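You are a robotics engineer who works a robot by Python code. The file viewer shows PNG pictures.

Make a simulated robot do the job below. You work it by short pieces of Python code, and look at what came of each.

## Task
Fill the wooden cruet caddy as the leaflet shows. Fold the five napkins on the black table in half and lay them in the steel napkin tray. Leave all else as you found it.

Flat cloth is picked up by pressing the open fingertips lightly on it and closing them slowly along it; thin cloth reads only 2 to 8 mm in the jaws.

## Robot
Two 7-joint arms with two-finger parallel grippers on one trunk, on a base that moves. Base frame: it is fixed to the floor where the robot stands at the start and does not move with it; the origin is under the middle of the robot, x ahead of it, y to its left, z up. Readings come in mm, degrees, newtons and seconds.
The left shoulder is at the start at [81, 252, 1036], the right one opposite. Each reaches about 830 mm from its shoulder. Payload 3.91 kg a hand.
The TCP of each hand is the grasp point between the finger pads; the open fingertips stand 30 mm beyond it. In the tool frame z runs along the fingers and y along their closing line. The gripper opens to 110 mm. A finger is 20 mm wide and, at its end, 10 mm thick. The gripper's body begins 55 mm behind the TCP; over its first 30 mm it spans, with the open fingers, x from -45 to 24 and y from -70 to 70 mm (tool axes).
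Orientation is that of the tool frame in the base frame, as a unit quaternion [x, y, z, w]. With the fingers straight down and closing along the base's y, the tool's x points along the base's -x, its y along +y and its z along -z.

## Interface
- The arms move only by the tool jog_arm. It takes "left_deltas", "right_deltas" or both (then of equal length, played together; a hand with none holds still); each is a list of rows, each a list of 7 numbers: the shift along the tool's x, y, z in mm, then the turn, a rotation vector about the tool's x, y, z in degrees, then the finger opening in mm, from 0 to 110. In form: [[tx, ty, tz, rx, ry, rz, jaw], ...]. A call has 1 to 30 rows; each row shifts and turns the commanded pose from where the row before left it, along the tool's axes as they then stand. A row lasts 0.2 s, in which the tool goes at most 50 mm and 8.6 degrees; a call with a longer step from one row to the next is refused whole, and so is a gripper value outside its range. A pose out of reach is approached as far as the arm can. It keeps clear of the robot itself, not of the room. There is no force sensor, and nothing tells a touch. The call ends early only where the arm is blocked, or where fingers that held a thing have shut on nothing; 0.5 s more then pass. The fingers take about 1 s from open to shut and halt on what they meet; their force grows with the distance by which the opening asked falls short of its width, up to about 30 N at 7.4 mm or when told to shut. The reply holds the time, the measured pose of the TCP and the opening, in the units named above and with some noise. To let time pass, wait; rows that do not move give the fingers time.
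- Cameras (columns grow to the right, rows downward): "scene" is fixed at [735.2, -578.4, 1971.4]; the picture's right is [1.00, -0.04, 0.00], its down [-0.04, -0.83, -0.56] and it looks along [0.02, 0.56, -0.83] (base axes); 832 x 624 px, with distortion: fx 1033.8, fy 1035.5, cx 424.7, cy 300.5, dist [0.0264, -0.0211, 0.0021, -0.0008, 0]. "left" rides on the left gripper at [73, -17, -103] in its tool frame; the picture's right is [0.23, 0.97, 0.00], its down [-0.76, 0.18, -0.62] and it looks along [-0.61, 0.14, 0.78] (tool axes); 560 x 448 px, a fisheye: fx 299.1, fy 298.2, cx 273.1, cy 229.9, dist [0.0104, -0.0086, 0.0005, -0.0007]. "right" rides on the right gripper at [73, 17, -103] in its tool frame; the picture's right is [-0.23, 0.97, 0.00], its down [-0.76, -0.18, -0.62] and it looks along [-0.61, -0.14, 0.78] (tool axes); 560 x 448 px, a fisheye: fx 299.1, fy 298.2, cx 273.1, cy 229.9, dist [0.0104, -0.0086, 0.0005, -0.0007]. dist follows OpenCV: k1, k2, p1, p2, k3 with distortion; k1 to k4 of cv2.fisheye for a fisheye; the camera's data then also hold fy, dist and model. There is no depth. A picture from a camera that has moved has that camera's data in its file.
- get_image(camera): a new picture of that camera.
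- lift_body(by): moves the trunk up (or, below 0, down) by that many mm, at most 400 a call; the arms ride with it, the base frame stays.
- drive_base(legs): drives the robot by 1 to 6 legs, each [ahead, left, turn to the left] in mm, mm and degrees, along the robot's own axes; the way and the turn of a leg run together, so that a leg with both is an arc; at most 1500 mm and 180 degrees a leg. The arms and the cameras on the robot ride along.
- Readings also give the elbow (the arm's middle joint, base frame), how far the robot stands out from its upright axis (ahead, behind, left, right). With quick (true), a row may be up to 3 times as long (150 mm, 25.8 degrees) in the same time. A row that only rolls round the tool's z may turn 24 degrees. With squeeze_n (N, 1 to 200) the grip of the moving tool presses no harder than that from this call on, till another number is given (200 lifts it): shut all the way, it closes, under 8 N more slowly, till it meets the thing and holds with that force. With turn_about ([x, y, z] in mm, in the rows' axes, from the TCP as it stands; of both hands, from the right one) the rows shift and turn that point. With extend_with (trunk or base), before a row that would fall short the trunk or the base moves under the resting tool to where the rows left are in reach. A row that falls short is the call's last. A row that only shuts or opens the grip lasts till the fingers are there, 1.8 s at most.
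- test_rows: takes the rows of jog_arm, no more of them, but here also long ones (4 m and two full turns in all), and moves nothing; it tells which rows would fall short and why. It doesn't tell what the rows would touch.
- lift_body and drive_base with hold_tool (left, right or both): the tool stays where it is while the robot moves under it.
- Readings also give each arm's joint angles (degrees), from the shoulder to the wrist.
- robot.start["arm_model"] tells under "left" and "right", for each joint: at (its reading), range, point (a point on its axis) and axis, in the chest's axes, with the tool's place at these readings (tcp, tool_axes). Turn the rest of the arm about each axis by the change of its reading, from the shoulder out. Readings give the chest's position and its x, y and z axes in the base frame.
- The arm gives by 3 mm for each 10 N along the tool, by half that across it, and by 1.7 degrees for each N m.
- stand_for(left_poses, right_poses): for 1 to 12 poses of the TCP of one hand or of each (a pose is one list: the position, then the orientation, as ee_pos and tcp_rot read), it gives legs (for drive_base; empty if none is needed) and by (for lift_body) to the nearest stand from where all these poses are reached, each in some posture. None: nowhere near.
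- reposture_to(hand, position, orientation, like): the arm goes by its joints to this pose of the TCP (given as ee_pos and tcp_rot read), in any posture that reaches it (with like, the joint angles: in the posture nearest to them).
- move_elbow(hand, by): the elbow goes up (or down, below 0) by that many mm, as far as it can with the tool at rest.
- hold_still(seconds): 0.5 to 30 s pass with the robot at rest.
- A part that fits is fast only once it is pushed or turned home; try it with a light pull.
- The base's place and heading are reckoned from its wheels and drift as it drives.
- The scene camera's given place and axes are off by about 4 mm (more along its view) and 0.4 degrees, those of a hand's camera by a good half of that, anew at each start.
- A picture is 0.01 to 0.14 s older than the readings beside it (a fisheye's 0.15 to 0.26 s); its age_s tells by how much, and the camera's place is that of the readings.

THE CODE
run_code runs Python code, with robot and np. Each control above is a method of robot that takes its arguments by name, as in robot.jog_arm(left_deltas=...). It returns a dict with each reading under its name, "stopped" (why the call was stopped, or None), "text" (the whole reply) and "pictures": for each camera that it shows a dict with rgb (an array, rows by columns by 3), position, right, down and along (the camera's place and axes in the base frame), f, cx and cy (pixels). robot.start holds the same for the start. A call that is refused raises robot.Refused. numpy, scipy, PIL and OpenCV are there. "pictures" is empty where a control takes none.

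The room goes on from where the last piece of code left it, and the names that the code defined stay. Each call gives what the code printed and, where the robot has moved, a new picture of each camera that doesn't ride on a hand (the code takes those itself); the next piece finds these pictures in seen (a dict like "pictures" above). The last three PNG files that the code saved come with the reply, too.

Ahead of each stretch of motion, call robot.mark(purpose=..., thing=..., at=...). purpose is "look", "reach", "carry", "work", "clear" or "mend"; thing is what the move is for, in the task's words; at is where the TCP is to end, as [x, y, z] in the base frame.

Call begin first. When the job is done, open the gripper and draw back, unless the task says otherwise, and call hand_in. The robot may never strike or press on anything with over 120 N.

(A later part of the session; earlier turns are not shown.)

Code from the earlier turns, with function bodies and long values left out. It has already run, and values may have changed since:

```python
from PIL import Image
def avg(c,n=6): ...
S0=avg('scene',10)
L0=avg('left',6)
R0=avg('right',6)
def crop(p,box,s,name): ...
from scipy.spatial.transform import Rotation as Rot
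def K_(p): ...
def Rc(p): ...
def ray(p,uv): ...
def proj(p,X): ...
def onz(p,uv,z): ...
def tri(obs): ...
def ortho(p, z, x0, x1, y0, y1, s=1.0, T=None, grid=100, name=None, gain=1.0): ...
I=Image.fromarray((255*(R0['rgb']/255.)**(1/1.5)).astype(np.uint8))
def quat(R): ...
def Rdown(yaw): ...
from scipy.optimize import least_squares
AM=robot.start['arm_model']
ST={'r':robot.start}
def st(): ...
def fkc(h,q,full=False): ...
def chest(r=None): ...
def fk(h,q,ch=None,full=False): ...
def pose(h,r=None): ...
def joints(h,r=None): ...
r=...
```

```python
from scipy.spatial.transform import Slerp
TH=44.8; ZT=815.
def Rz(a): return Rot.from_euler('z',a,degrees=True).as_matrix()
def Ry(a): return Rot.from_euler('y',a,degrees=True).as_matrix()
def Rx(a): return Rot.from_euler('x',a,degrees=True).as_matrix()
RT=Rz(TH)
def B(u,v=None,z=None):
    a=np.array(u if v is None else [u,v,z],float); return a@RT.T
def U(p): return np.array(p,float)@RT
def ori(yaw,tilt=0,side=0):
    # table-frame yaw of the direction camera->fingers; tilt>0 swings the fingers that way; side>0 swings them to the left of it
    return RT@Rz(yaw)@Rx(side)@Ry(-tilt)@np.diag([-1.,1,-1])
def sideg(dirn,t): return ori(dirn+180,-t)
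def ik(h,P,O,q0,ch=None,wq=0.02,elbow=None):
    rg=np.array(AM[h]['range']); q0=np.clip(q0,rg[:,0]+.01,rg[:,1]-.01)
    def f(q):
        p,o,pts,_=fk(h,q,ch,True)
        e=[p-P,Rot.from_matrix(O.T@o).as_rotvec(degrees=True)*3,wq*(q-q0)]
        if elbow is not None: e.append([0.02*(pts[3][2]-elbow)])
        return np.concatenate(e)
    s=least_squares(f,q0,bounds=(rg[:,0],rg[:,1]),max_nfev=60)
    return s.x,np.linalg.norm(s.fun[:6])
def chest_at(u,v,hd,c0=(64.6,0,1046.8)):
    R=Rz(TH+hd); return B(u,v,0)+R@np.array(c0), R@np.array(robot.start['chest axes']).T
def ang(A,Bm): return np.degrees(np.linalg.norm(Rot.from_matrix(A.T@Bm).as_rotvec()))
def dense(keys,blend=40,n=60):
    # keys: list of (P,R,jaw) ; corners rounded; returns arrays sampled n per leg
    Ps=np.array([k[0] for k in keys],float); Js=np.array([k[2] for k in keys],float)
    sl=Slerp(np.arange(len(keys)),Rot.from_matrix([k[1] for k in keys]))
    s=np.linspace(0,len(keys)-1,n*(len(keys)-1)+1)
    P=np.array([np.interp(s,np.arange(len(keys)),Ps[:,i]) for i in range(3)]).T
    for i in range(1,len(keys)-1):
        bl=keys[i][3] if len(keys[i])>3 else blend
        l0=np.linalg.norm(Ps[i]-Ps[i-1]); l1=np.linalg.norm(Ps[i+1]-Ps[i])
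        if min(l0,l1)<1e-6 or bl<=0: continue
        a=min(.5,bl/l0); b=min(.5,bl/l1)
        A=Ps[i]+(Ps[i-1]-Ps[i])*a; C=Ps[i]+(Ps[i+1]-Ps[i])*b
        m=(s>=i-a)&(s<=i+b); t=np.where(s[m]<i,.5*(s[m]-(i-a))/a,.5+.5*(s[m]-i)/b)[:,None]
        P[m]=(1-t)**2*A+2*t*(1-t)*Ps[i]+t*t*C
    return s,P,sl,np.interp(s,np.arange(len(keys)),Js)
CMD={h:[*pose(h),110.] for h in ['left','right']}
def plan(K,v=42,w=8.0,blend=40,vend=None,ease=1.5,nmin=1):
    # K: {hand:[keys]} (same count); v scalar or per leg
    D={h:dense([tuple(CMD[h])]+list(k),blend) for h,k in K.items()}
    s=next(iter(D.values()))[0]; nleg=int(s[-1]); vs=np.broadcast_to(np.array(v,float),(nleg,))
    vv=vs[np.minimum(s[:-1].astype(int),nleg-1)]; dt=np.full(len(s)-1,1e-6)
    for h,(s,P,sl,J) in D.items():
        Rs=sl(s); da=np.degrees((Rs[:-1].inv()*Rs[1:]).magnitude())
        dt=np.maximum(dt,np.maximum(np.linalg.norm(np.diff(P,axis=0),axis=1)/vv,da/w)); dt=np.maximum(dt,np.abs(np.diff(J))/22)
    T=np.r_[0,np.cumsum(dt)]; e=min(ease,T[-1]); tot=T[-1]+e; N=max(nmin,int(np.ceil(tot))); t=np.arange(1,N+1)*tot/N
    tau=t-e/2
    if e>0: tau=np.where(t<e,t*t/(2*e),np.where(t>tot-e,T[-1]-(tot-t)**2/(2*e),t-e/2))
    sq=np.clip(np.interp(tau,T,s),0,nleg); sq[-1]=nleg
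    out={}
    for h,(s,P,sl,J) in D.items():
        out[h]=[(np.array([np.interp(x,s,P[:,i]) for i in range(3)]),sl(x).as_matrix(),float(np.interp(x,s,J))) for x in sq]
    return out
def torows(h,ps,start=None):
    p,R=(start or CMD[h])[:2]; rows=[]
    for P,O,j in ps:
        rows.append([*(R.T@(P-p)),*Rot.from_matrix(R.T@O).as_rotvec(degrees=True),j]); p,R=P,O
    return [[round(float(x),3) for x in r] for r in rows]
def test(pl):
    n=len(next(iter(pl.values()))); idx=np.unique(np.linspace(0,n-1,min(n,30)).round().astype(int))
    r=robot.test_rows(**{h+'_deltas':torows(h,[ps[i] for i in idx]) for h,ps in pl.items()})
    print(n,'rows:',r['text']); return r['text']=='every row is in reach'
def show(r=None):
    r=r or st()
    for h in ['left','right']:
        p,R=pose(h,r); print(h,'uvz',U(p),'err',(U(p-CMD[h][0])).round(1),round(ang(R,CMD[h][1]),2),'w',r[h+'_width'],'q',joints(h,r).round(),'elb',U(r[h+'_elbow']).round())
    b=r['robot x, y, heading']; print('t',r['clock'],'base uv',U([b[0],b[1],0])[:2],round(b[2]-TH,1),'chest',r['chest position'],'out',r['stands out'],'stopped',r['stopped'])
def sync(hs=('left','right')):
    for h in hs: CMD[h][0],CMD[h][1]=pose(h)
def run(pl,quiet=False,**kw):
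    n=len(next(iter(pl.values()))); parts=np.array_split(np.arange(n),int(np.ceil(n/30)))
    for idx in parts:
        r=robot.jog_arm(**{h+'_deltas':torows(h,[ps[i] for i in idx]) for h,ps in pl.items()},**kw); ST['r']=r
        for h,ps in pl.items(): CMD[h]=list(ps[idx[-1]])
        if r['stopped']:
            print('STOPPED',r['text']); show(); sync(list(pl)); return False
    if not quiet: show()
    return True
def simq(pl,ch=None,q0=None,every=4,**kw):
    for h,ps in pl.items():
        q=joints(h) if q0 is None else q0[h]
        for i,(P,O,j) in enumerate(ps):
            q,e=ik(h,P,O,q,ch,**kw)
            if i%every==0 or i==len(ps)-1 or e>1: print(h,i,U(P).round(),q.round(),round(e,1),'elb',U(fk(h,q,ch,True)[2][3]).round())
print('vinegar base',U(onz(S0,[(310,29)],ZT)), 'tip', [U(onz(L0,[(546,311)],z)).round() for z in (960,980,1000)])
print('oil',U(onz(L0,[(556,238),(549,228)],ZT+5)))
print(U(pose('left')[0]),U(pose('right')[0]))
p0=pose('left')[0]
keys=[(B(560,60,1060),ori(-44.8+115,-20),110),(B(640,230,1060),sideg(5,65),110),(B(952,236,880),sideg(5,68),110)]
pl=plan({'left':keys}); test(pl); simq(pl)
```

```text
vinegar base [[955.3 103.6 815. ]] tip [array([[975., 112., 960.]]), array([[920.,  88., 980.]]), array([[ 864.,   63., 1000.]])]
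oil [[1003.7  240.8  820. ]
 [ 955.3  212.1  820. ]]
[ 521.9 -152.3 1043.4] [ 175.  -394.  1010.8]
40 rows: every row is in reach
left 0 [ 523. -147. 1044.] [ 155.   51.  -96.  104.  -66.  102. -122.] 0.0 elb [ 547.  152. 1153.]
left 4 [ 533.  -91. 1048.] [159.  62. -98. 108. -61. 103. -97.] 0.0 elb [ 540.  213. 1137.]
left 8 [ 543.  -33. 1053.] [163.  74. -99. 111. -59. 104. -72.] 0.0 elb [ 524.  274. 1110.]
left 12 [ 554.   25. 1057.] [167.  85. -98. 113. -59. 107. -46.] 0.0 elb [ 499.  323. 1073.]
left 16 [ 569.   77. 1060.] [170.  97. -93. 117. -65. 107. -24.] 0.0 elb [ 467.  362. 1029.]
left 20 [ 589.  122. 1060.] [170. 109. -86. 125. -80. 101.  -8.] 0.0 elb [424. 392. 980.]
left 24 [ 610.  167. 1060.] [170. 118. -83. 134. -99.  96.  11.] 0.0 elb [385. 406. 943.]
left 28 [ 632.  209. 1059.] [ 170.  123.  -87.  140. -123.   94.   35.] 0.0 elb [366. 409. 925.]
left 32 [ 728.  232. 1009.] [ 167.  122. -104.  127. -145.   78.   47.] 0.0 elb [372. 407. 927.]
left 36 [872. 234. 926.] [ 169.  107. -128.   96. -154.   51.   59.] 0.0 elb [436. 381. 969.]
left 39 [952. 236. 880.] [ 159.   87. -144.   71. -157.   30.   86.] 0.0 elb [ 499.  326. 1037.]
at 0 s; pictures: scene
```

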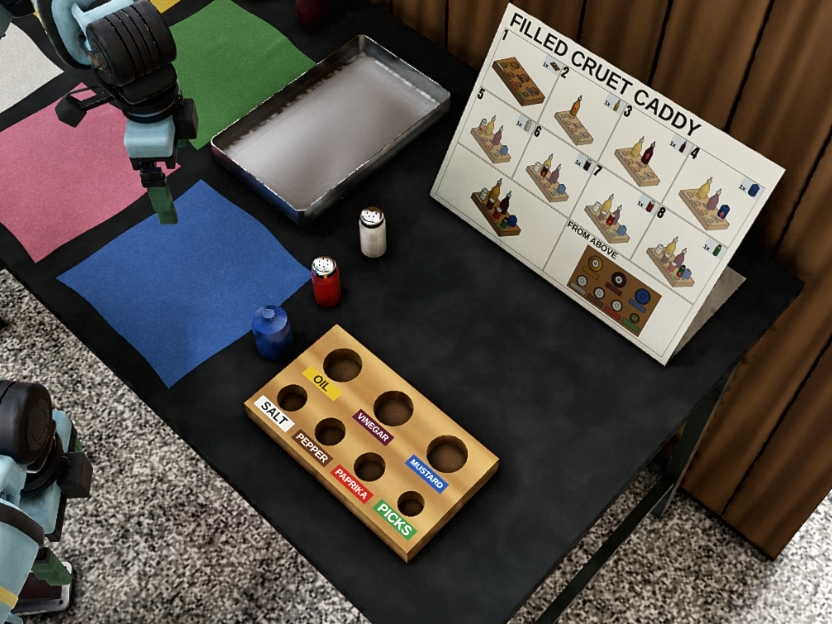

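```python
def orir(yaw,tilt=0,side=0,hd=-TH): return ori(yaw+hd,tilt,side)
KL=[(np.array([490,230,1060.]),orir(80,-15),104),(np.array([505,200,1060.]),orir(150,-35),98),(np.array([535,170,1040.]),orir(168,-65),90)]
KR=[(np.array([390,-165,1070.]),orir(75,5),104),(np.array([385,-170,1110.]),orir(150,8),98),(np.array([515,-160,1040.]),orir(192,-65),90)]
pl=plan({'left':KL,'right':KR},blend=30); test(pl); simq(pl,every=5)
```

```text
32 rows: right hand would fall short: row 12, 13, 14, 15, 16, 17, 18, 19, 20, 21, 22, 23, 24, 25, 26, 27, 28, 29, 30 (row 12: joint 6, 7 at its end (1 is at the shoulder); short by 6.0 mm and 9.0 degrees; another posture of the arm reaches the last pose; with extend_with the robot looks for a place from which the rows are in reach)
left 0 [ 522. -153. 1044.] [ 155.   50.  -96.  104.  -66.  102. -122.] 0.0 elb [ 547.  146. 1155.]
left 5 [ 516. -167. 1052.] [157.  49. -99.  99. -59.  99. -87.] 0.0 elb [ 543.  140. 1164.]
left 10 [ 510. -182. 1058.] [ 160.   49. -103.   98.  -53.   92.  -51.] 0.0 elb [ 540.  146. 1171.]
left 15 [ 504. -198. 1060.] [ 164.   55. -106.  109.  -61.   74.  -12.] 0.0 elb [ 535.  183. 1170.]
left 20 [ 500. -216. 1057.] [ 170.   55. -112.  120.  -80.   62.   36.] 0.0 elb [ 527.  193. 1183.]
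left 25 [ 499. -235. 1050.] [ 168.   55. -114.  129. -105.   56.   61.] 0.0 elb [ 530.  191. 1177.]
left 30 [ 499. -255. 1041.] [ 161.   52. -113.  135. -134.   62.   87.] 0.0 elb [ 541.  164. 1165.]
left 31 [ 499. -256. 1040.] [ 161.   52. -113.  135. -136.   63.   89.] 0.0 elb [ 542.  161. 1164.]
right 0 [ 175. -394. 1013.] [ 148.   42.  -87.  120.  -64.   97. -102.] 0.0 elb [ -89. -549. 1149.]
right 5 [ 168. -393. 1041.] [ 147.   43.  -79.  119.  -63.  101. -137.] 0.0 elb [ -94. -551. 1144.]
right 10 [ 161. -392. 1067.] [ 144.   43.  -72.  118.  -61.  105. -172.] 0.0 elb [ -92. -553. 1136.]
right 11 [ 160. -392. 1072.] [ 132.   38.  -56.  117.  -64.  115. -172.] 6.1 elb [ -59. -559. 1093.]
right 12 [ 159. -392. 1077.] [ 131.   37.  -53.  119.  -63.  115. -172.] 25.3 elb [ -54. -559. 1091.]
right 13 [ 158. -392. 1082.] [ 131.   36.  -51.  120.  -61.  115. -172.] 44.3 elb [ -48. -558. 1088.]
right 14 [ 158. -392. 1086.] [ 130.   35.  -49.  121.  -60.  115. -172.] 63.2 elb [ -42. -557. 1084.]
right 15 [ 157. -392. 1090.] [ 129.   34.  -46.  122.  -59.  115. -172.] 81.9 elb [ -35. -556. 1081.]
right 16 [ 156. -392. 1094.] [ 127.   32.  -44.  123.  -57.  115. -172.] 100.5 elb [ -27. -554. 1076.]
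right 17 [ 157. -393. 1097.] [ 126.   31.  -41.  124.  -55.  115. -172.] 119.1 elb [ -18. -552. 1070.]
right 18 [ 157. -394. 1099.] [ 125.   29.  -38.  124.  -53.  115. -172.] 137.7 elb [  -8. -550. 1064.]
right 19 [ 158. -395. 1101.] [ 123.   27.  -35.  125.  -51.  115. -172.] 156.4 elb [   2. -546. 1055.]
right 20 [ 161. -398. 1102.] [ 124.   26.  -35.  127.  -51.  115. -172.] 173.8 elb [   8. -544. 1059.]
right 21 [ 167. -403. 1100.] [ 131.   27.  -43.  132.  -58.  115. -172.] 188.1 elb [   2. -541. 1096.]
right 22 [ 175. -411. 1095.] [ 141.   26.  -56.  140.  -68.  115. -172.] 199.5 elb [  -2. -530. 1142.]
right 23 [ 185. -419. 1088.] [ 150.   24.  -71.  144.  -79.  115. -172.] 206.0 elb [   3. -509. 1184.]
right 24 [ 194. -427. 1081.] [ 157.   19.  -86.  144.  -89.  115. -172.] 209.3 elb [  16. -482. 1216.]
right 25 [ 203. -435. 1075.] [ 170.   15. -119.  144. -121.   93. -172.] 200.6 elb [   7. -445. 1263.]
right 26 [ 213. -443. 1068.] [ 170.   11. -135.  144. -143.   90. -172.] 191.5 elb [  23. -438. 1260.]
right 27 [ 222. -451. 1061.] [ 170.    7. -147.  144. -159.   92. -172.] 178.3 elb [  38. -429. 1258.]
right 28 [ 232. -459. 1055.] [ 170.    4. -147.  144. -157.   96. -172.] 165.3 elb [  52. -416. 1259.]
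right 29 [ 241. -467. 1048.] [ 170.    1. -147.  144. -156.  100. -172.] 154.7 elb [  63. -405. 1259.]
right 30 [ 250. -474. 1042.] [ 170.   -1. -147.  144. -155.  102. -172.] 147.9 elb [  70. -397. 1258.]
right 31 [ 253. -476. 1040.] [ 170.   -1. -147.  144. -155.  103. -172.] 146.2 elb [  73. -394. 1258.]
at 0 s; pictures: scene
```

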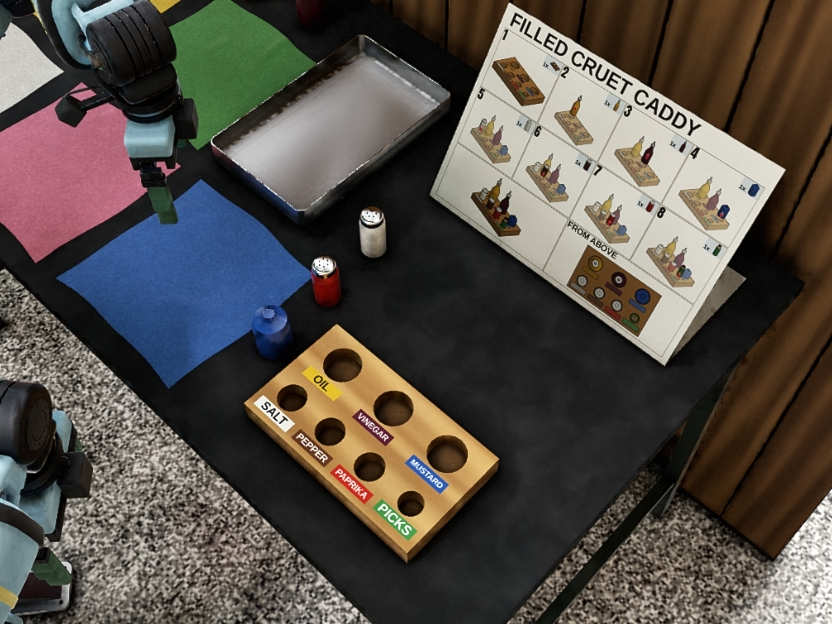

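```python
KL=[(np.array([490,245,1055.]),orir(80,-10),104),(np.array([510,225,1055.]),orir(160,-25),98),(np.array([555,200,1040.]),orir(172,-62),90)]
KR=[(np.array([395,-175,1055.]),orir(-80,0),104),(np.array([400,-185,1095.]),orir(-160,0),98),(np.array([555,-190,1040.]),orir(-172,-62),90)]
pl=plan({'left':KL,'right':KR},blend=30); test(pl); simq(pl,every=5)
ch=chest_at(165,170,0)
for h,P,O,q in [('left',B(970,230,885),sideg(-10,65),[161,52,-113,135,-136,63,89]),('right',B(978,112,885),sideg(10,65),[161,52,-113,135,-136,63,89])]:
    q,e=ik(h,P,O,np.array(q,float),ch); print(h,q,e,U(fk(h,q,ch,True)[2]).round())
```

```text
30 rows: every row is in reach
left 0 [ 522. -153. 1044.] [ 155.   50.  -96.  104.  -66.  102. -122.] 0.0 elb [ 547.  147. 1155.]
left 5 [ 521. -162. 1049.] [ 157.   49. -100.  100.  -61.   99.  -87.] 0.0 elb [ 543.  143. 1164.]
left 10 [ 521. -173. 1054.] [ 160.   49. -104.   99.  -57.   94.  -50.] 0.0 elb [ 539.  148. 1172.]
left 15 [ 520. -185. 1055.] [ 165.   53. -108.  106.  -62.   81.  -10.] 0.0 elb [ 534.  174. 1177.]
left 20 [ 522. -201. 1053.] [ 170.   51. -113.  113.  -74.   73.   36.] 0.0 elb [ 525.  176. 1193.]
left 25 [ 529. -229. 1046.] [ 168.   54. -115.  125. -104.   61.   64.] 0.0 elb [ 530.  186. 1179.]
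left 29 [ 535. -249. 1040.] [ 162.   53. -115.  131. -131.   62.   85.] 0.0 elb [ 540.  172. 1163.]
right 0 [ 174. -394. 1012.] [149.  42. -87. 120. -64.  97. -97.] 0.0 elb [ -90. -548. 1151.]
right 5 [ 166. -398. 1034.] [156.  43. -91. 119. -60.  96. -62.] 0.0 elb [-105. -540. 1174.]
right 10 [ 159. -403. 1055.] [163.  43. -97. 117. -56.  96. -26.] 0.0 elb [-120. -528. 1198.]
right 15 [ 155. -408. 1075.] [ 170.   43. -102.  115.  -52.   95.    9.] 0.0 elb [-131. -513. 1221.]
right 20 [ 158. -416. 1087.] [ 170.   43. -102.  112.  -52.   97.   46.] 0.0 elb [-130. -513. 1223.]
right 25 [ 217. -480. 1062.] [ 167.   51. -104.  125.  -90.   74.   62.] 0.0 elb [-164. -529. 1190.]
right 29 [ 260. -526. 1040.] [ 157.   53. -108.  130. -131.   66.   83.] 0.0 elb [-157. -548. 1150.]
left [ 128.9   10.4 -114.9   61.2 -145.4   34.9   86.1] 0.01834716066783969 [[ 246.  352. 1036.]
 [ 246.  422. 1036.]
 [ 344.  440. 1045.]
 [ 578.  455. 1053.]
 [ 665.  405. 1030.]
 [ 800.  260.  965.]
 [ 850.  251.  942.]]
right [ 128.4    8.9 -115.    57.6 -143.6   33.3   84.3] 0.020972944994526517 [[ 246.  -12. 1036.]
 [ 246.  -82. 1036.]
 [ 345.  -97. 1044.]
 [ 579. -106. 1050.]
 [ 668.  -59. 1029.]
 [ 808.   82.  965.]
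 [ 857.   91.  942.]]
at 0 s; pictures: scene
```

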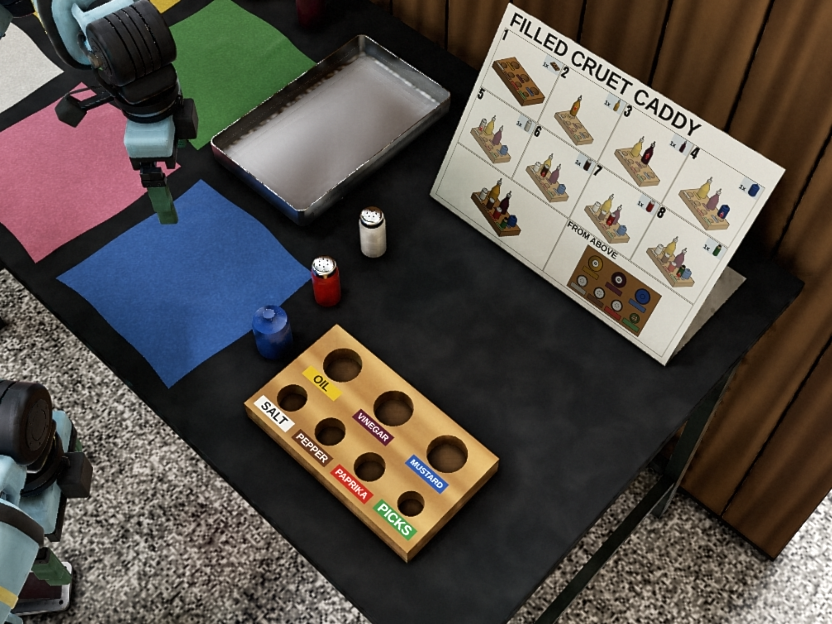

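```python
LOG=[]
def snap(cams=('scene','left','right'),n=4,save=True,gain=1.3):
    o={c:avg(c,n) for c in cams}; o['r']=st(); LOG.append(o)
    if save:
        for c in cams:
            if c=='scene': continue
            im=(255*(o[c]['rgb']/255.)**(1/gain)).astype(np.uint8)
            Image.fromarray(im).resize((1120,896),Image.BICUBIC).save(c+'.png')
    print('snap',len(LOG)-1); return o
LOG.append({'scene':S0,'left':L0,'right':R0,'r':robot.start})
robot.mark(purpose='reach',thing='oil and vinegar bottles',at=[555,200,1040])
pl1={h:p[:20] for h,p in pl.items()}; pl2={h:p[20:] for h,p in pl.items()}
run(pl1); o=snap()
```

```text
left uvz [ 520.7 -198.  1054.2] err [-0.7 -0.2  0.3] 0.12 w 97.9 q [152.  54. -90. 112. -79.  85.  30.] elb [ 550.  165. 1139.]
right uvz [ 156.7 -414.2 1085.7] err [-0.2 -0.2 -0.2] 0.32 w 97.9 q [162.  44. -92. 112. -54. 101.  42.] elb [-120. -529. 1198.]
t 4.7 base uv [3.  1.1] -44.9 chest [64.6, 0.1, 1047.2] out [560.0, 320.0, 570.0, 520.0] stopped None
snap 1
at 5 s; pictures: scene, left.png, right.png
```

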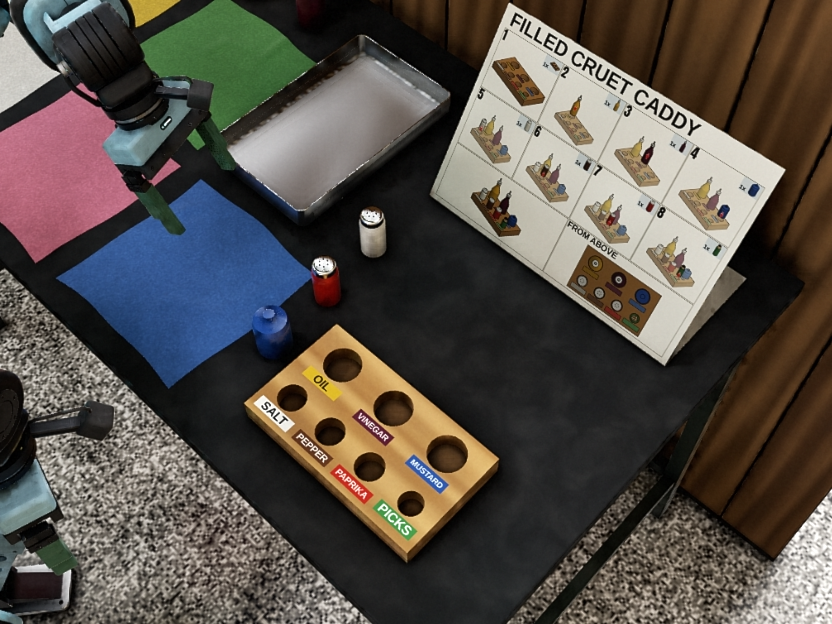

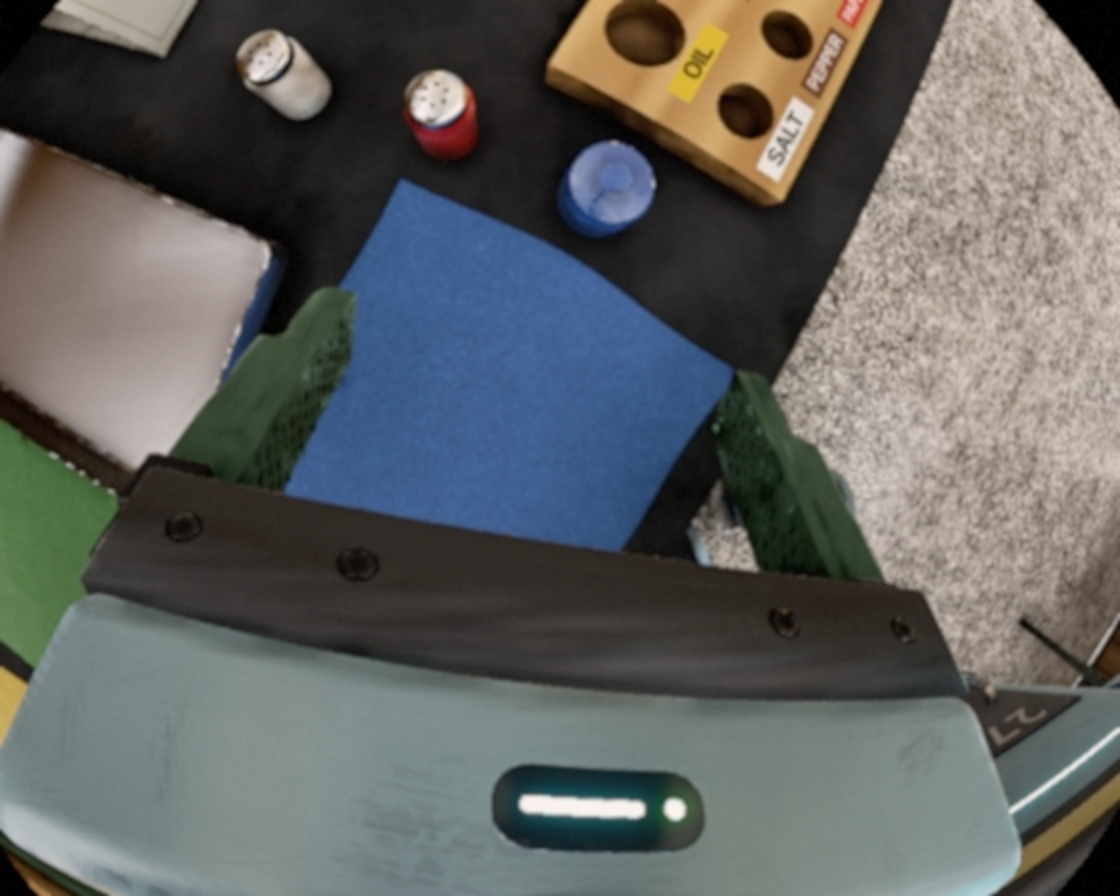

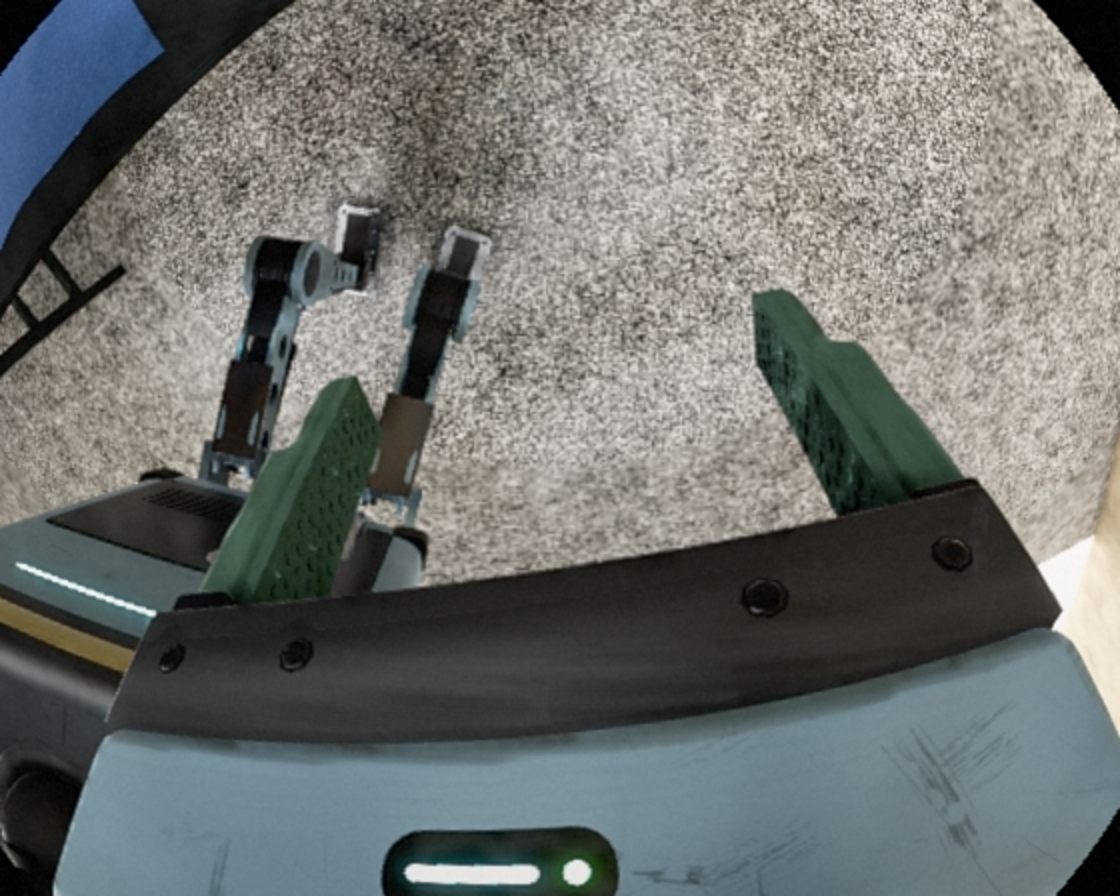

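```python
p=LOG[1]['right']
def ony(p,uv,y):
    d=ray(p,uv); t=(y-p['position'][1])/d[:,1]; return p['position']+d*t[:,None]
for nm,uv,y in [('Ltoe',(358,207),118),('Rtoe',(468,230),-118),('Lknee',(278,238),118),('Lthigh top',(236,460),118),('chest low L',(140,482),90),('chest low mid',(245,495),0),('chest logo L',(48,520),70),('light L',(18,565),70),('light',(150,612),0),('yellow',(100,650),0)]:
    print(nm,ony(p,np.array(uv)/2,y).round())
print(onz(p,[(179,103.5),(234,115)],30))
run(pl2); o=snap()
```

```text
Ltoe [[111. 118.  60.]]
Rtoe [[ 197. -118.  322.]]
Lknee [[182. 118. 473.]]
Lthigh top [[-92. 118. 607.]]
chest low L [[109.  90. 868.]]
chest low mid [[ 95.  -0. 839.]]
chest logo L [[ 201.   70. 1000.]]
light L [[ 200.   70. 1037.]]
light [[ 150.    0. 1008.]]
yellow [[ 186.    0. 1061.]]
[[ 100.9  125.4   30. ]
 [ 103.5 -103.2   30. ]]
left uvz [ 534.  -248.7 1040. ] err [-0.8  0.5  0. ] 0.49 w 92.2 q [ 142.   56.  -91.  131. -132.   72.   75.] elb [ 560.  165. 1100.]
right uvz [ 259.8 -525.6 1040.4] err [-0.1  0.3  0.4] 0.36 w 92.2 q [ 140.   54.  -89.  130. -132.   74.   75.] elb [-148. -563. 1097.]
t 7.1 base uv [3.  1.1] -44.9 chest [64.5, -0.0, 1047.3] out [590.0, 320.0, 580.0, 570.0] stopped None
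snap 2
at 7 s; pictures: scene, left.png, right.png
```

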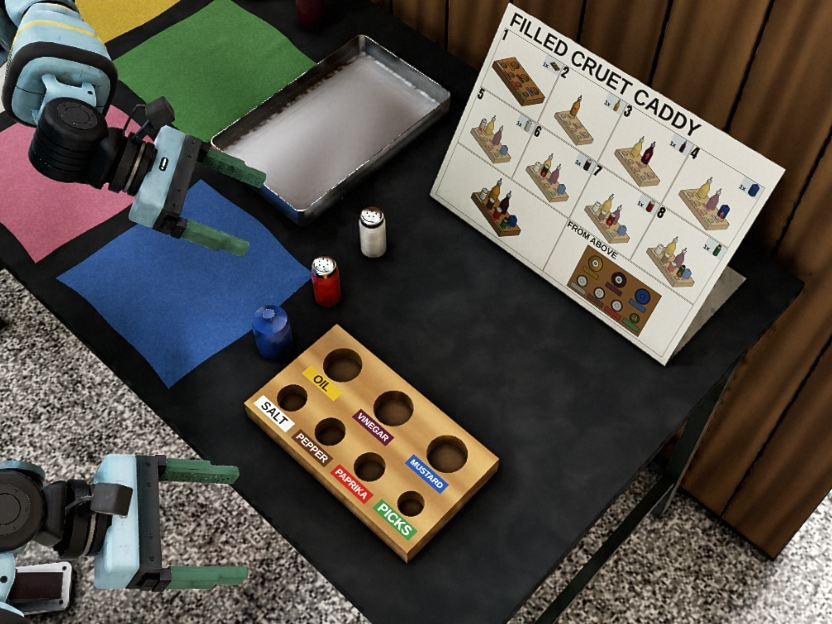

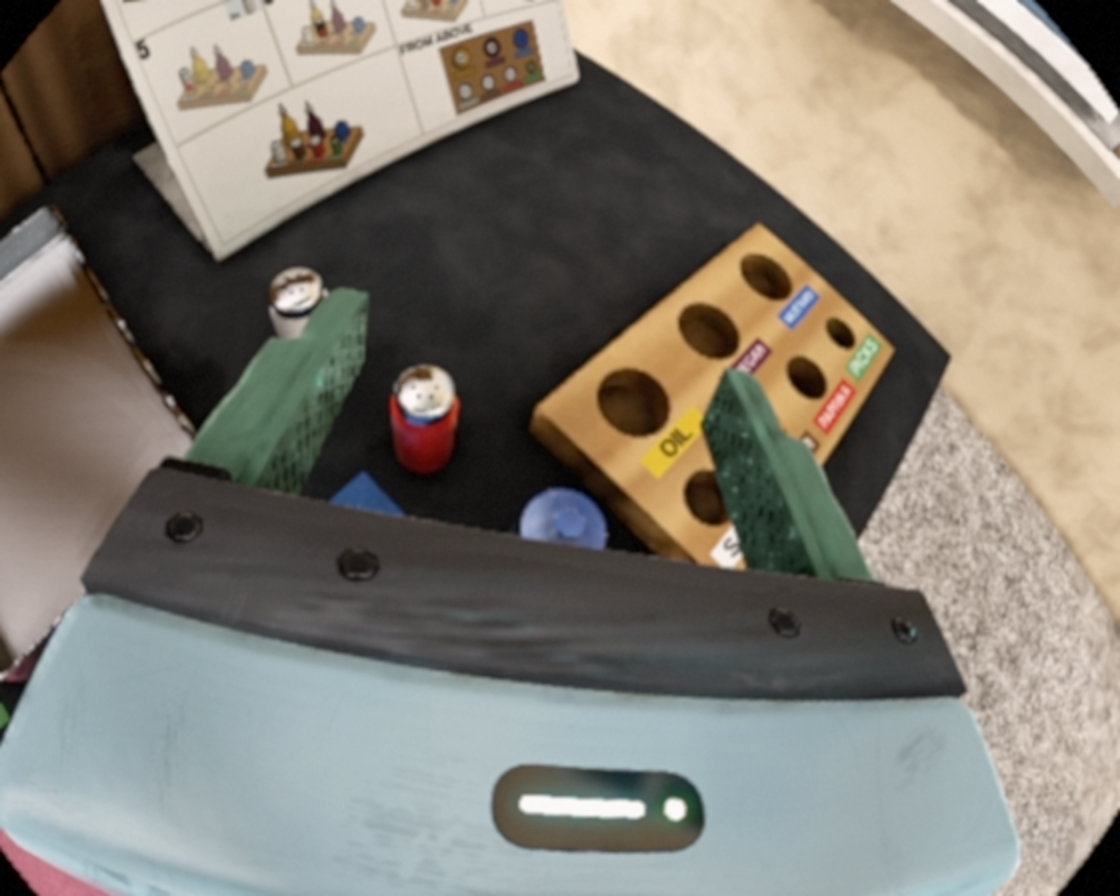

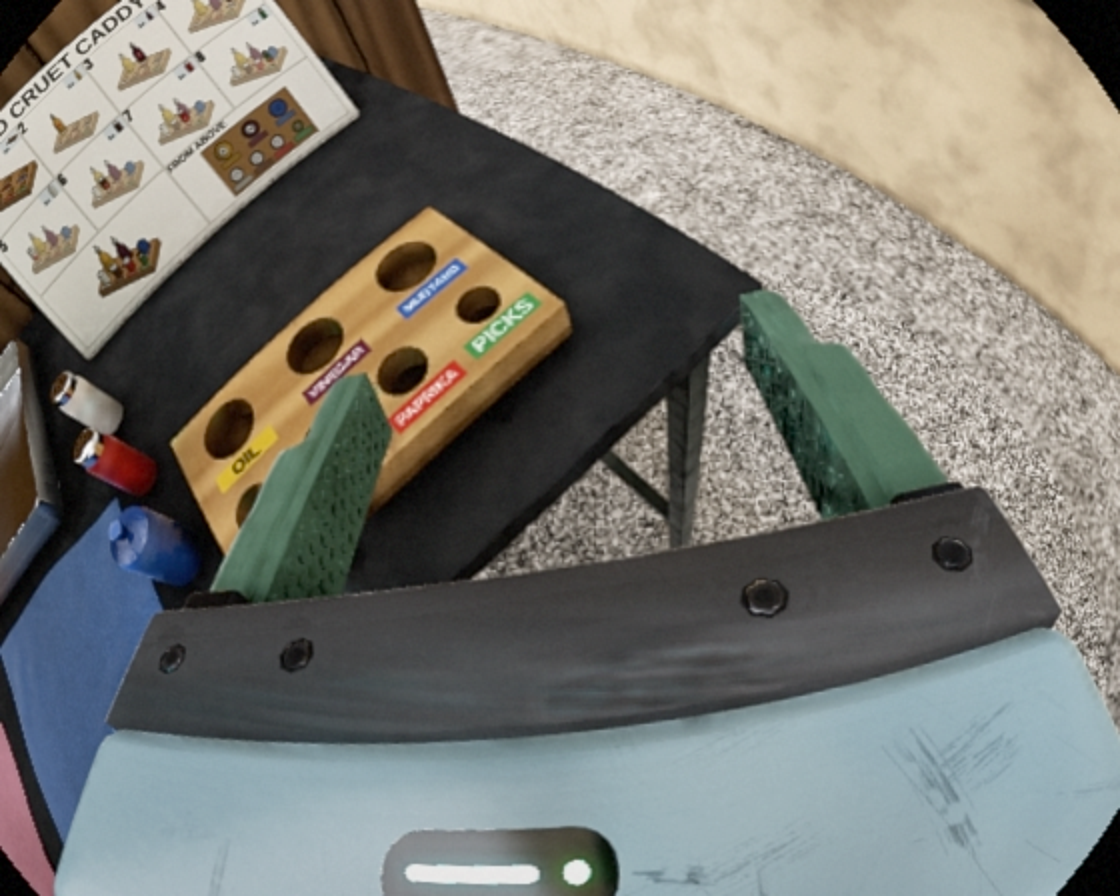

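```python
from scipy.ndimage import map_coordinates, gaussian_filter1d
HN=['oil','vinegar','mustard','salt','pepper','paprika','picks']
HC={'oil':(660,89.5),'vinegar':(722,25.5),'mustard':(785,-38),'salt':(598,45),'pepper':(645,-3),'paprika':(692,-51),'picks':(739,-99)}
HR={'oil':24.6,'vinegar':24.6,'mustard':24.6,'salt':18.6,'pepper':18.6,'paprika':18.6,'picks':15.6}
def samp(p,X,img=None):
    uv=proj(p,X.reshape(-1,3)); img=p['rgb'].astype(np.float32) if img is None else img
    return np.stack([map_coordinates(img[...,c],[uv[:,1],uv[:,0]],order=1,cval=0) for c in range(3)],-1).reshape(X.shape[:-1]+(3,))
def wood(c): return (c[...,0]>90)&(c[...,0]>1.08*c[...,1])&(c[...,1]>1.12*c[...,2])&(c[...,0]<2.0*c[...,1])
def fithole(p,c,r,z,search=16):
    a=np.radians(np.arange(0,360,7.5)); E=np.c_[np.cos(a),np.sin(a)]; c=np.array(c,float)
    if search:
        g=np.arange(-search,search+1,1.5); G=np.array([(x,y) for x in g for y in g])
        def ring(rr):
            X=c+G[:,None,:]+rr*E[None]; return samp(p,np.concatenate([X,np.full(X.shape[:-1]+(1,),z)],-1))
        o,i=ring(r+2),ring(r-2.5)
        sc=(np.clip(o[...,0]-i[...,0],0,80)*wood(o)).mean(1); c=c+G[sc.argmax()]
    for it in range(2):
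        rr=np.arange(r-4,r+4.01,.2); X=c+rr[None,:,None]*E[:,None,:]
        s=samp(p,np.concatenate([X,np.full(X.shape[:-1]+(1,),z)],-1)); I=s[...,0]
        lo=I[:,:5].mean(1); hi=I[:,-5:].mean(1); ok=wood(s[:,-3])&(hi-lo>45)&(s[:,2,1]<s[:,2,0]*1.0+3)
        pts=[]
        for k in np.where(ok)[0]:
            m=(lo[k]+hi[k])/2; j=np.where((I[k,:-1]<m)&(I[k,1:]>=m))[0]
            if len(j): j=j[-1]; pts.append(c+E[k]*(rr[j]+.2*(m-I[k,j])/(I[k,j+1]-I[k,j])))
        if len(pts)<18: return None
        pts=np.array(pts)
        f=least_squares(lambda x:np.r_[np.linalg.norm(pts-x[:2],axis=1)-x[2],0.3*(x[2]-r)],[*c,r],loss='soft_l1',f_scale=.3); c=f.x[:2]
    return dict(c=c,r=f.x[2],n=len(pts),rms=np.std(f.fun[:-1]),uv=proj(p,[*c,z])[0])
OBS=[]
for i,cam in [(0,'scene'),(0,'left'),(1,'left'),(2,'left'),(2,'right')]:
    p=LOG[i][cam]
    for n in HN:
        f=fithole(p,HC[n],HR[n],845)
        if f: 
            print(i,cam,n,f['c'].round(2),round(f['r'],2),f['n'],round(f['rms'],2))
            if f['n']>=30 and f['rms']<.6: OBS.append((i,cam,n,f['uv'],.25))
ims=[ortho(LOG[i][c],815,250,1130,-250,520,.9,gain=1.5) for i,c in [(2,'scene'),(1,'left'),(2,'left'),(2,'right')]]
W,Hh=ims[0].size; M=Image.new('RGB',(2*W,2*Hh))
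for k,im in enumerate(ims): M.paste(im,(k%2*W,k//2*Hh))
M.save('a.png')
```

```text
0 scene oil [660.2  89.4] 24.7 48 0.16
0 scene vinegar [722.6  25.2] 24.61 48 0.23
0 scene mustard [785.1 -38.8] 24.66 43 0.15
0 scene salt [597.9  45.3] 18.75 46 0.18
0 scene pepper [645.2  -3.1] 18.7 48 0.19
0 scene paprika [692.3 -51.6] 18.73 45 0.16
0 scene picks [739.5 -99.9] 15.7 43 0.16
0 left salt [604.2  55.8] 18.05 32 0.24
0 left pepper [651.2   8.4] 17.86 42 0.29
0 left paprika [698.  -39.6] 17.93 32 0.25
0 left picks [745.5 -87.6] 14.92 37 0.42
1 left oil [671.9  99.6] 24.09 38 0.11
1 left salt [610.4  55.8] 18.11 45 0.18
1 left pepper [657.4   8. ] 18.02 48 0.15
2 left oil [672.6 101.1] 24.18 48 0.16
2 left vinegar [735.1  37.8] 24.05 48 0.22
2 left mustard [797.8 -26.1] 24.09 43 0.16
2 left salt [610.7  57.5] 18.05 31 0.15
2 left paprika [705.1 -38.6] 18.05 45 0.1
2 left picks [752.2 -86.7] 14.98 43 0.18
2 right oil [668.  96.] 24.77 48 0.17
2 right vinegar [731.1  31.3] 24.73 48 0.21
2 right mustard [794.  -33.5] 24.75 43 0.19
2 right salt [604.6  51.1] 18.95 19 0.13
2 right paprika [699.8 -46.6] 18.75 45 0.2
2 right picks [747.3 -95.5] 15.79 42 0.16
at 7 s; pictures: a.png
```

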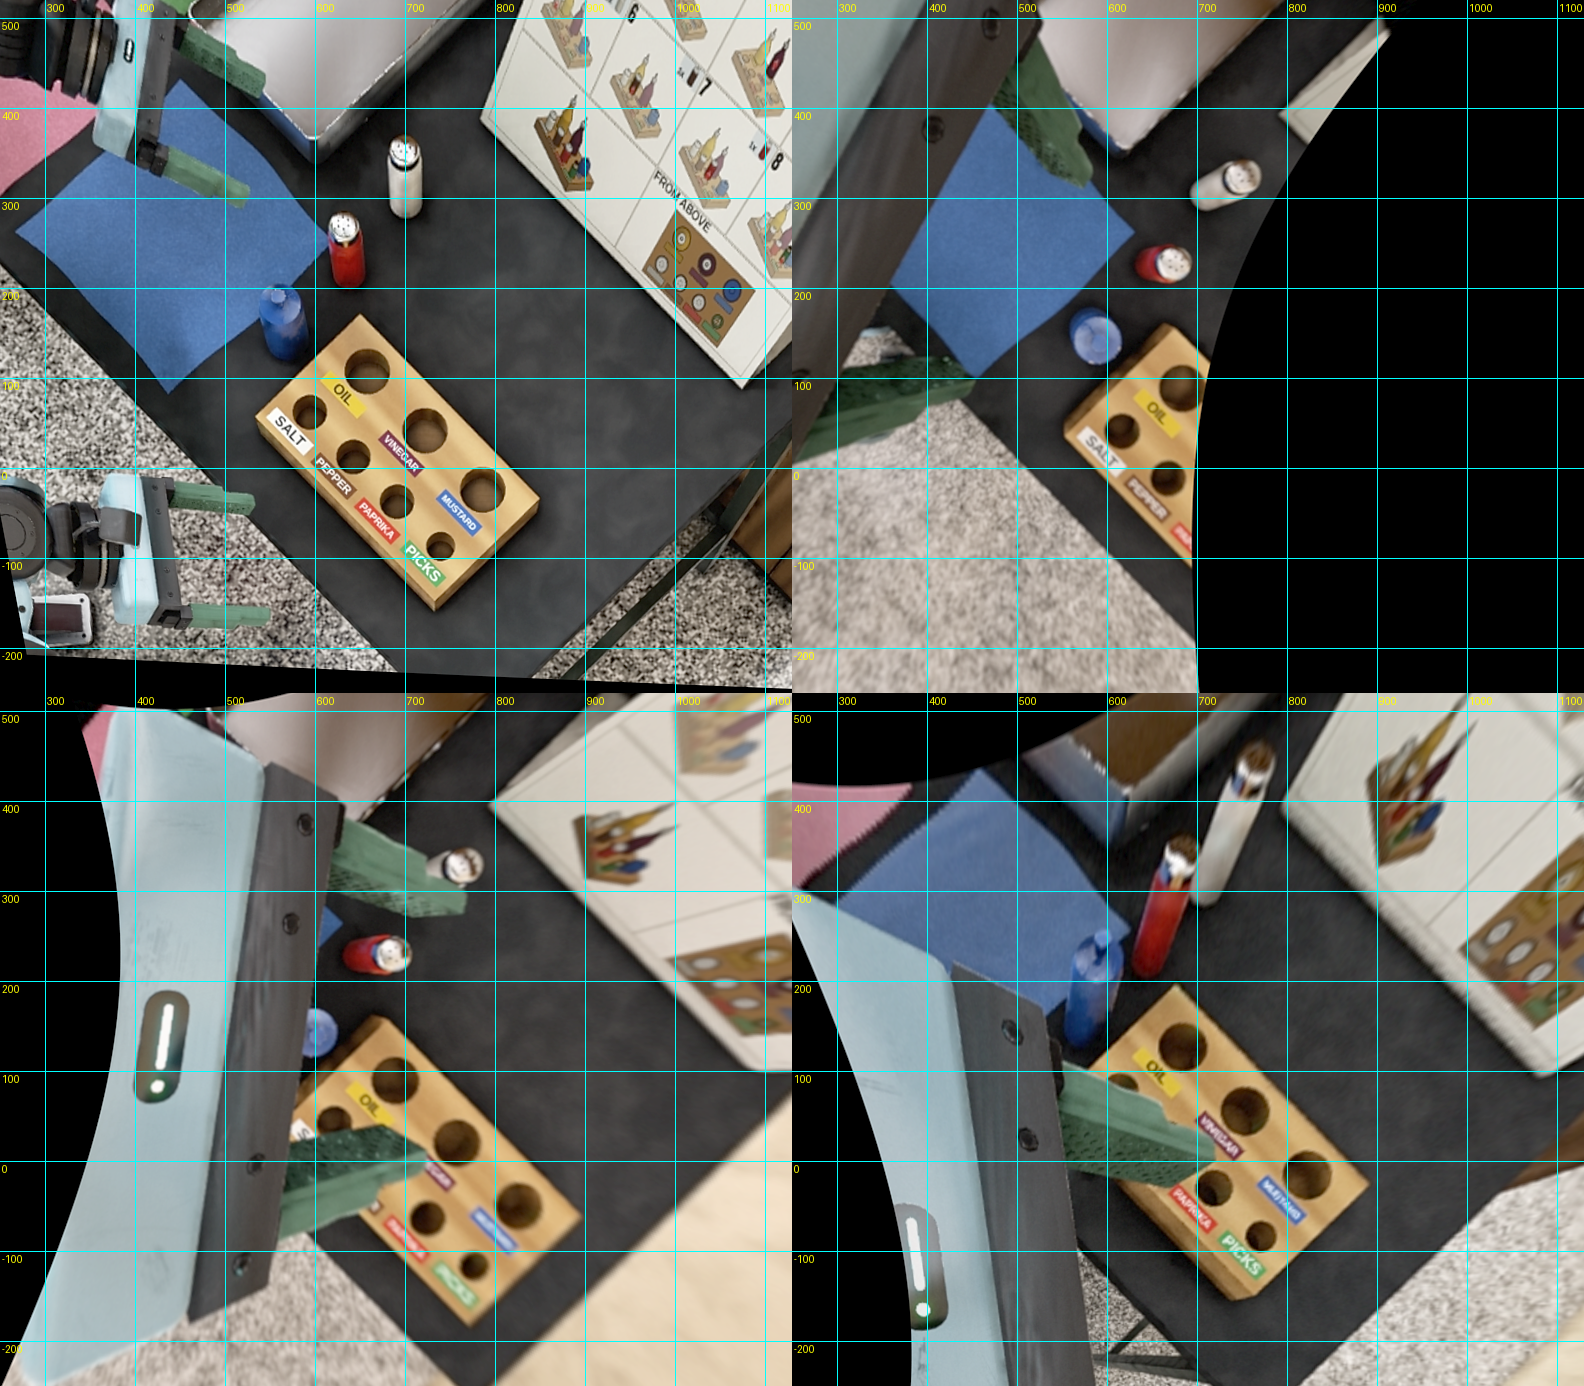

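```python
def px(x,y,s,o=(0,0)): return np.array([x/s-.5+o[0],y/s-.5+o[1]])
MAN=[(0,'scene','bA',px(591,1361,3.5)),(0,'left','bA',px(413,136,3)),(1,'left','bA',px(736,372,2)),(0,'right','bA',px(1462,319,3)),(1,'right','bA',px(165,50,2)),
(0,'left','bB',px(753,604,3)),(1,'left','bB',px(402,179,2)),(2,'left','bB',px(363,472,2)),(2,'right','bB',px(117,497,2)),(0,'right','bB',px(1637,628,3)),
(0,'scene','bC',px(703,626,3.5)),(0,'left','bC',px(1260,363,3)),(0,'scene','pB',px(634,582,3.5)),(0,'left','pB',px(1335,321,3)),(0,'scene','gA',px(694,526,3.5)),(0,'left','gA',px(1367,386,3)),
(0,'scene','lfL',px(860,391,2)),(1,'left','lfL',px(165,57,2)),(2,'left','lfL',px(219,262,2)),(2,'right','lfL',px(88,360,2)),
(0,'scene','lfR',px(1331,731,2)),(2,'left','lfR',px(580,80,2)),(2,'right','lfR',px(360,115,2)),
(2,'left','tc',px(951,356,2)),(2,'right','tc',px(762,287,2)),
(0,'scene','papT',px(620,510,7,(235,190))),(1,'left','papT',px(440,95,2)),(2,'left','papT',px(424,390,2)),
(0,'scene','salT',px(956,168,7,(235,190))),(1,'left','salT',px(266,53,2)),(2,'left','salT',px(297,289,2)),
(0,'scene','musT',px(237,865,7,(235,190))),(1,'left','musT',px(615,178,2)),(2,'left','musT',px(570,520,2)),(2,'right','musT',px(121,547,2))]
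ALL=OBS+[(i,c,n,uv,1.0) for i,c,n,uv in MAN]
def corr(p,d):   # correction in the camera's own axes
    q=dict(p); R=Rc(p); q['position']=p['position']+d[:3]@R
    R2=Rot.from_rotvec(np.radians(d[3:])).as_matrix().T@R
    q['right'],q['down'],q['along']=R2; return q
def shiftcam(p,t,rv=(0,0,0),about=None):
    q=dict(p); Q=Rot.from_rotvec(np.radians(rv)).as_matrix(); a=p['position'] if about is None else about
    q['position']=a+Q@(p['position']-a)+t; q['right'],q['down'],q['along']=Rc(p)@Q.T; return q
names=sorted({o[2] for o in ALL}); views=sorted({(o[0],o[1]) for o in ALL if o[1]!='scene'})
X0=[]
for n in names:
    ob=[(LOG[i][c],uv) for i,c,m,uv,s in ALL if m==n]; X0.append(tri(ob)[0])
def unpack(x):
    C={c:x[6*k:6*k+6] for k,c in enumerate(['scene','left','right'])}
    V={v:x[18+6*k:24+6*k] for k,v in enumerate(views)}; n0=18+6*len(views)
    return C,V,dict(zip(names,x[n0:-2].reshape(-1,3))),x[-2],x[-1]
def res(x):
    C,V,X,zc,zt=unpack(x); e=[]; cams={(0,'scene'):corr(S0,C['scene'])}
    for (i,c),d in V.items():
        cams[i,c]=shiftcam(corr(LOG[i][c],C[c]),d[:3],d[3:],pose(c,LOG[i]['r'])[0]); e+=[d[:3]/2.0,d[3:]/.25]
    e+=[C['scene']/[3,3,6,.3,.3,.3],C['left']/[1.6,1.6,2.5,.17,.17,.17],C['right']/[1.6,1.6,2.5,.17,.17,.17]]
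    for i,c,n,uv,s in ALL: e.append((proj(cams[i,c],X[n])[0]-uv)/s)
    e.append([(X[n][2]-zc)/.05 for n in HN]); e.append([(X[n][2]-zt)/.7 for n in ['bA','bB','bC','pB','gA']]); e.append([(X['tc'][2]-zt+1)/1])
    return np.concatenate(e)
f=least_squares(res,np.r_[np.zeros(18+6*len(views)),np.ravel(X0),845,815],loss='soft_l1',f_scale=2,x_scale='jac')
CAL,V,X,zc,zt=unpack(f.x); print(np.sqrt(np.mean(f.fun**2)),zc,zt)
for k,v in {**CAL,**V}.items(): print(k,[round(float(a),2) for a in v])
for n in names: print(n,X[n],U(X[n]))
cov=np.linalg.inv(f.jac.T@f.jac); print(np.sqrt(np.diag(cov))[-2:],np.sqrt(np.diag(cov))[:18])
```

```text
0.7663176187997623 840.7687196411795 804.7483103640311
scene [2.42, -2.27, 1.36, 0.11, 0.3, -0.04]
left [0.99, 2.01, -2.87, -0.16, -0.02, 0.21]
right [-0.83, -0.47, 5.13, -0.02, -0.08, -0.0]
(0, 'left') [-0.92, 0.18, 0.68, 0.19, 0.19, -0.17]
(0, 'right') [1.02, -1.34, -1.21, -0.22, 0.01, -0.09]
(1, 'left') [-1.94, 0.88, 0.77, 0.16, 0.1, -0.05]
(1, 'right') [0.98, 0.02, -0.06, -0.0, -0.07, -0.07]
(2, 'left') [-0.97, -1.36, 0.24, 0.1, 0.2, -0.13]
(2, 'right') [0.63, 0.7, -0.87, -0.11, 0.1, -0.0]
bA [443.8  93.8 804.6] [ 381.1 -246.2  804.6]
bB [630.2 264.  804.9] [ 633.2 -256.7  804.9]
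bC [458.6 446.4 804.8] [640.   -6.4 804.8]
gA [449.8 503.5 804.7] [673.9  40.3 804.7]
lfL [794.6 397.1 808.7] [ 843.7 -278.1  808.7]
lfR [1087.2   95.7  810.4] [ 838.9 -698.1  810.4]
musT [578.7 153.4 876.8] [ 518.7 -298.9  876.8]
mustard [794.8 -31.9 840.8] [ 541.5 -582.7  840.8]
oil [669.6  97.2 840.8] [ 543.6 -402.8  840.8]
pB [427.8 472.7 804.8] [636.6  34.  804.8]
papT [646.6 226.2 883.8] [ 618.2 -295.2  883.8]
paprika [701.4 -44.7 840.8] [ 466.2 -526.   840.8]
pepper [654.2   4.1 840.8] [ 467.1 -458.1  840.8]
picks [748.7 -93.3 840.8] [ 465.5 -593.8  840.8]
salT [710.5 304.9 882.9] [ 719.  -284.3  882.9]
salt [606.6  52.8 840.8] [ 467.6 -390.   840.8]
tc [ 775.7 -289.4  803.5] [ 346.5 -752.   803.5]
vinegar [732.2  32.6 840.8] [ 542.5 -492.8  840.8]
[2.3 2.7] [2.9 2.8 4.5 0.1 0.1 0.2 1.1 1.3 2.  0.2 0.1 0.2 1.3 1.3 2.2 0.1 0.1 0.1]
at 7 s; pictures: none, as the robot has not moved
```

```python
ZT=805.; ZC=840.8
HC={n:X[n][:2].copy() for n in HN}; PT=dict(X)
def cam(i,c): return corr(LOG[i][c],CAL[c])
def basep(r=None):
    b=(r or st())['robot x, y, heading']; return np.array([b[0],b[1],0.]),b[2]
def leg_to(u,v,hd):
    p,a=basep(); d=(B(u,v,0)-p)@Rz(a); t=TH+hd-a; th=np.radians(t)
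    k=1 if abs(th)<1e-4 else (th/2)/np.sin(th/2)
    d=(d@Rz(t/2))*k; return [round(float(d[0]),1),round(float(d[1]),1),round(float(t),1)]
def drive(legs,**kw):
    r=robot.drive_base(legs=legs,**kw); ST['r']=r; sync(); show(); return r
lg=leg_to(160,170,0); print(lg)
robot.mark(purpose='reach',thing='oil and vinegar bottles',at=B(715,370,1040).round().tolist())
r=drive([lg]); o=snap()
```

```text
[82.8, 221.7, 44.9]
left uvz [ 709.4  372.8 1039.6] err [0. 0. 0.] 0.0 w 92.2 q [ 142.   56.  -91.  130. -132.   72.   75.] elb [ 434.  681. 1100.]
right uvz [ 713.3  -17.  1039.9] err [0. 0. 0.] 0.0 w 92.2 q [ 139.   54.  -89.  130. -133.   74.   76.] elb [ 453. -334. 1096.]
t 9.7 base uv [155.4 168. ] 0.8 chest [38.6, 274.8, 1047.2] out [590.0, 320.0, 570.0, 570.0] stopped None
snap 3
at 10 s; pictures: scene, left.png, right.png
```

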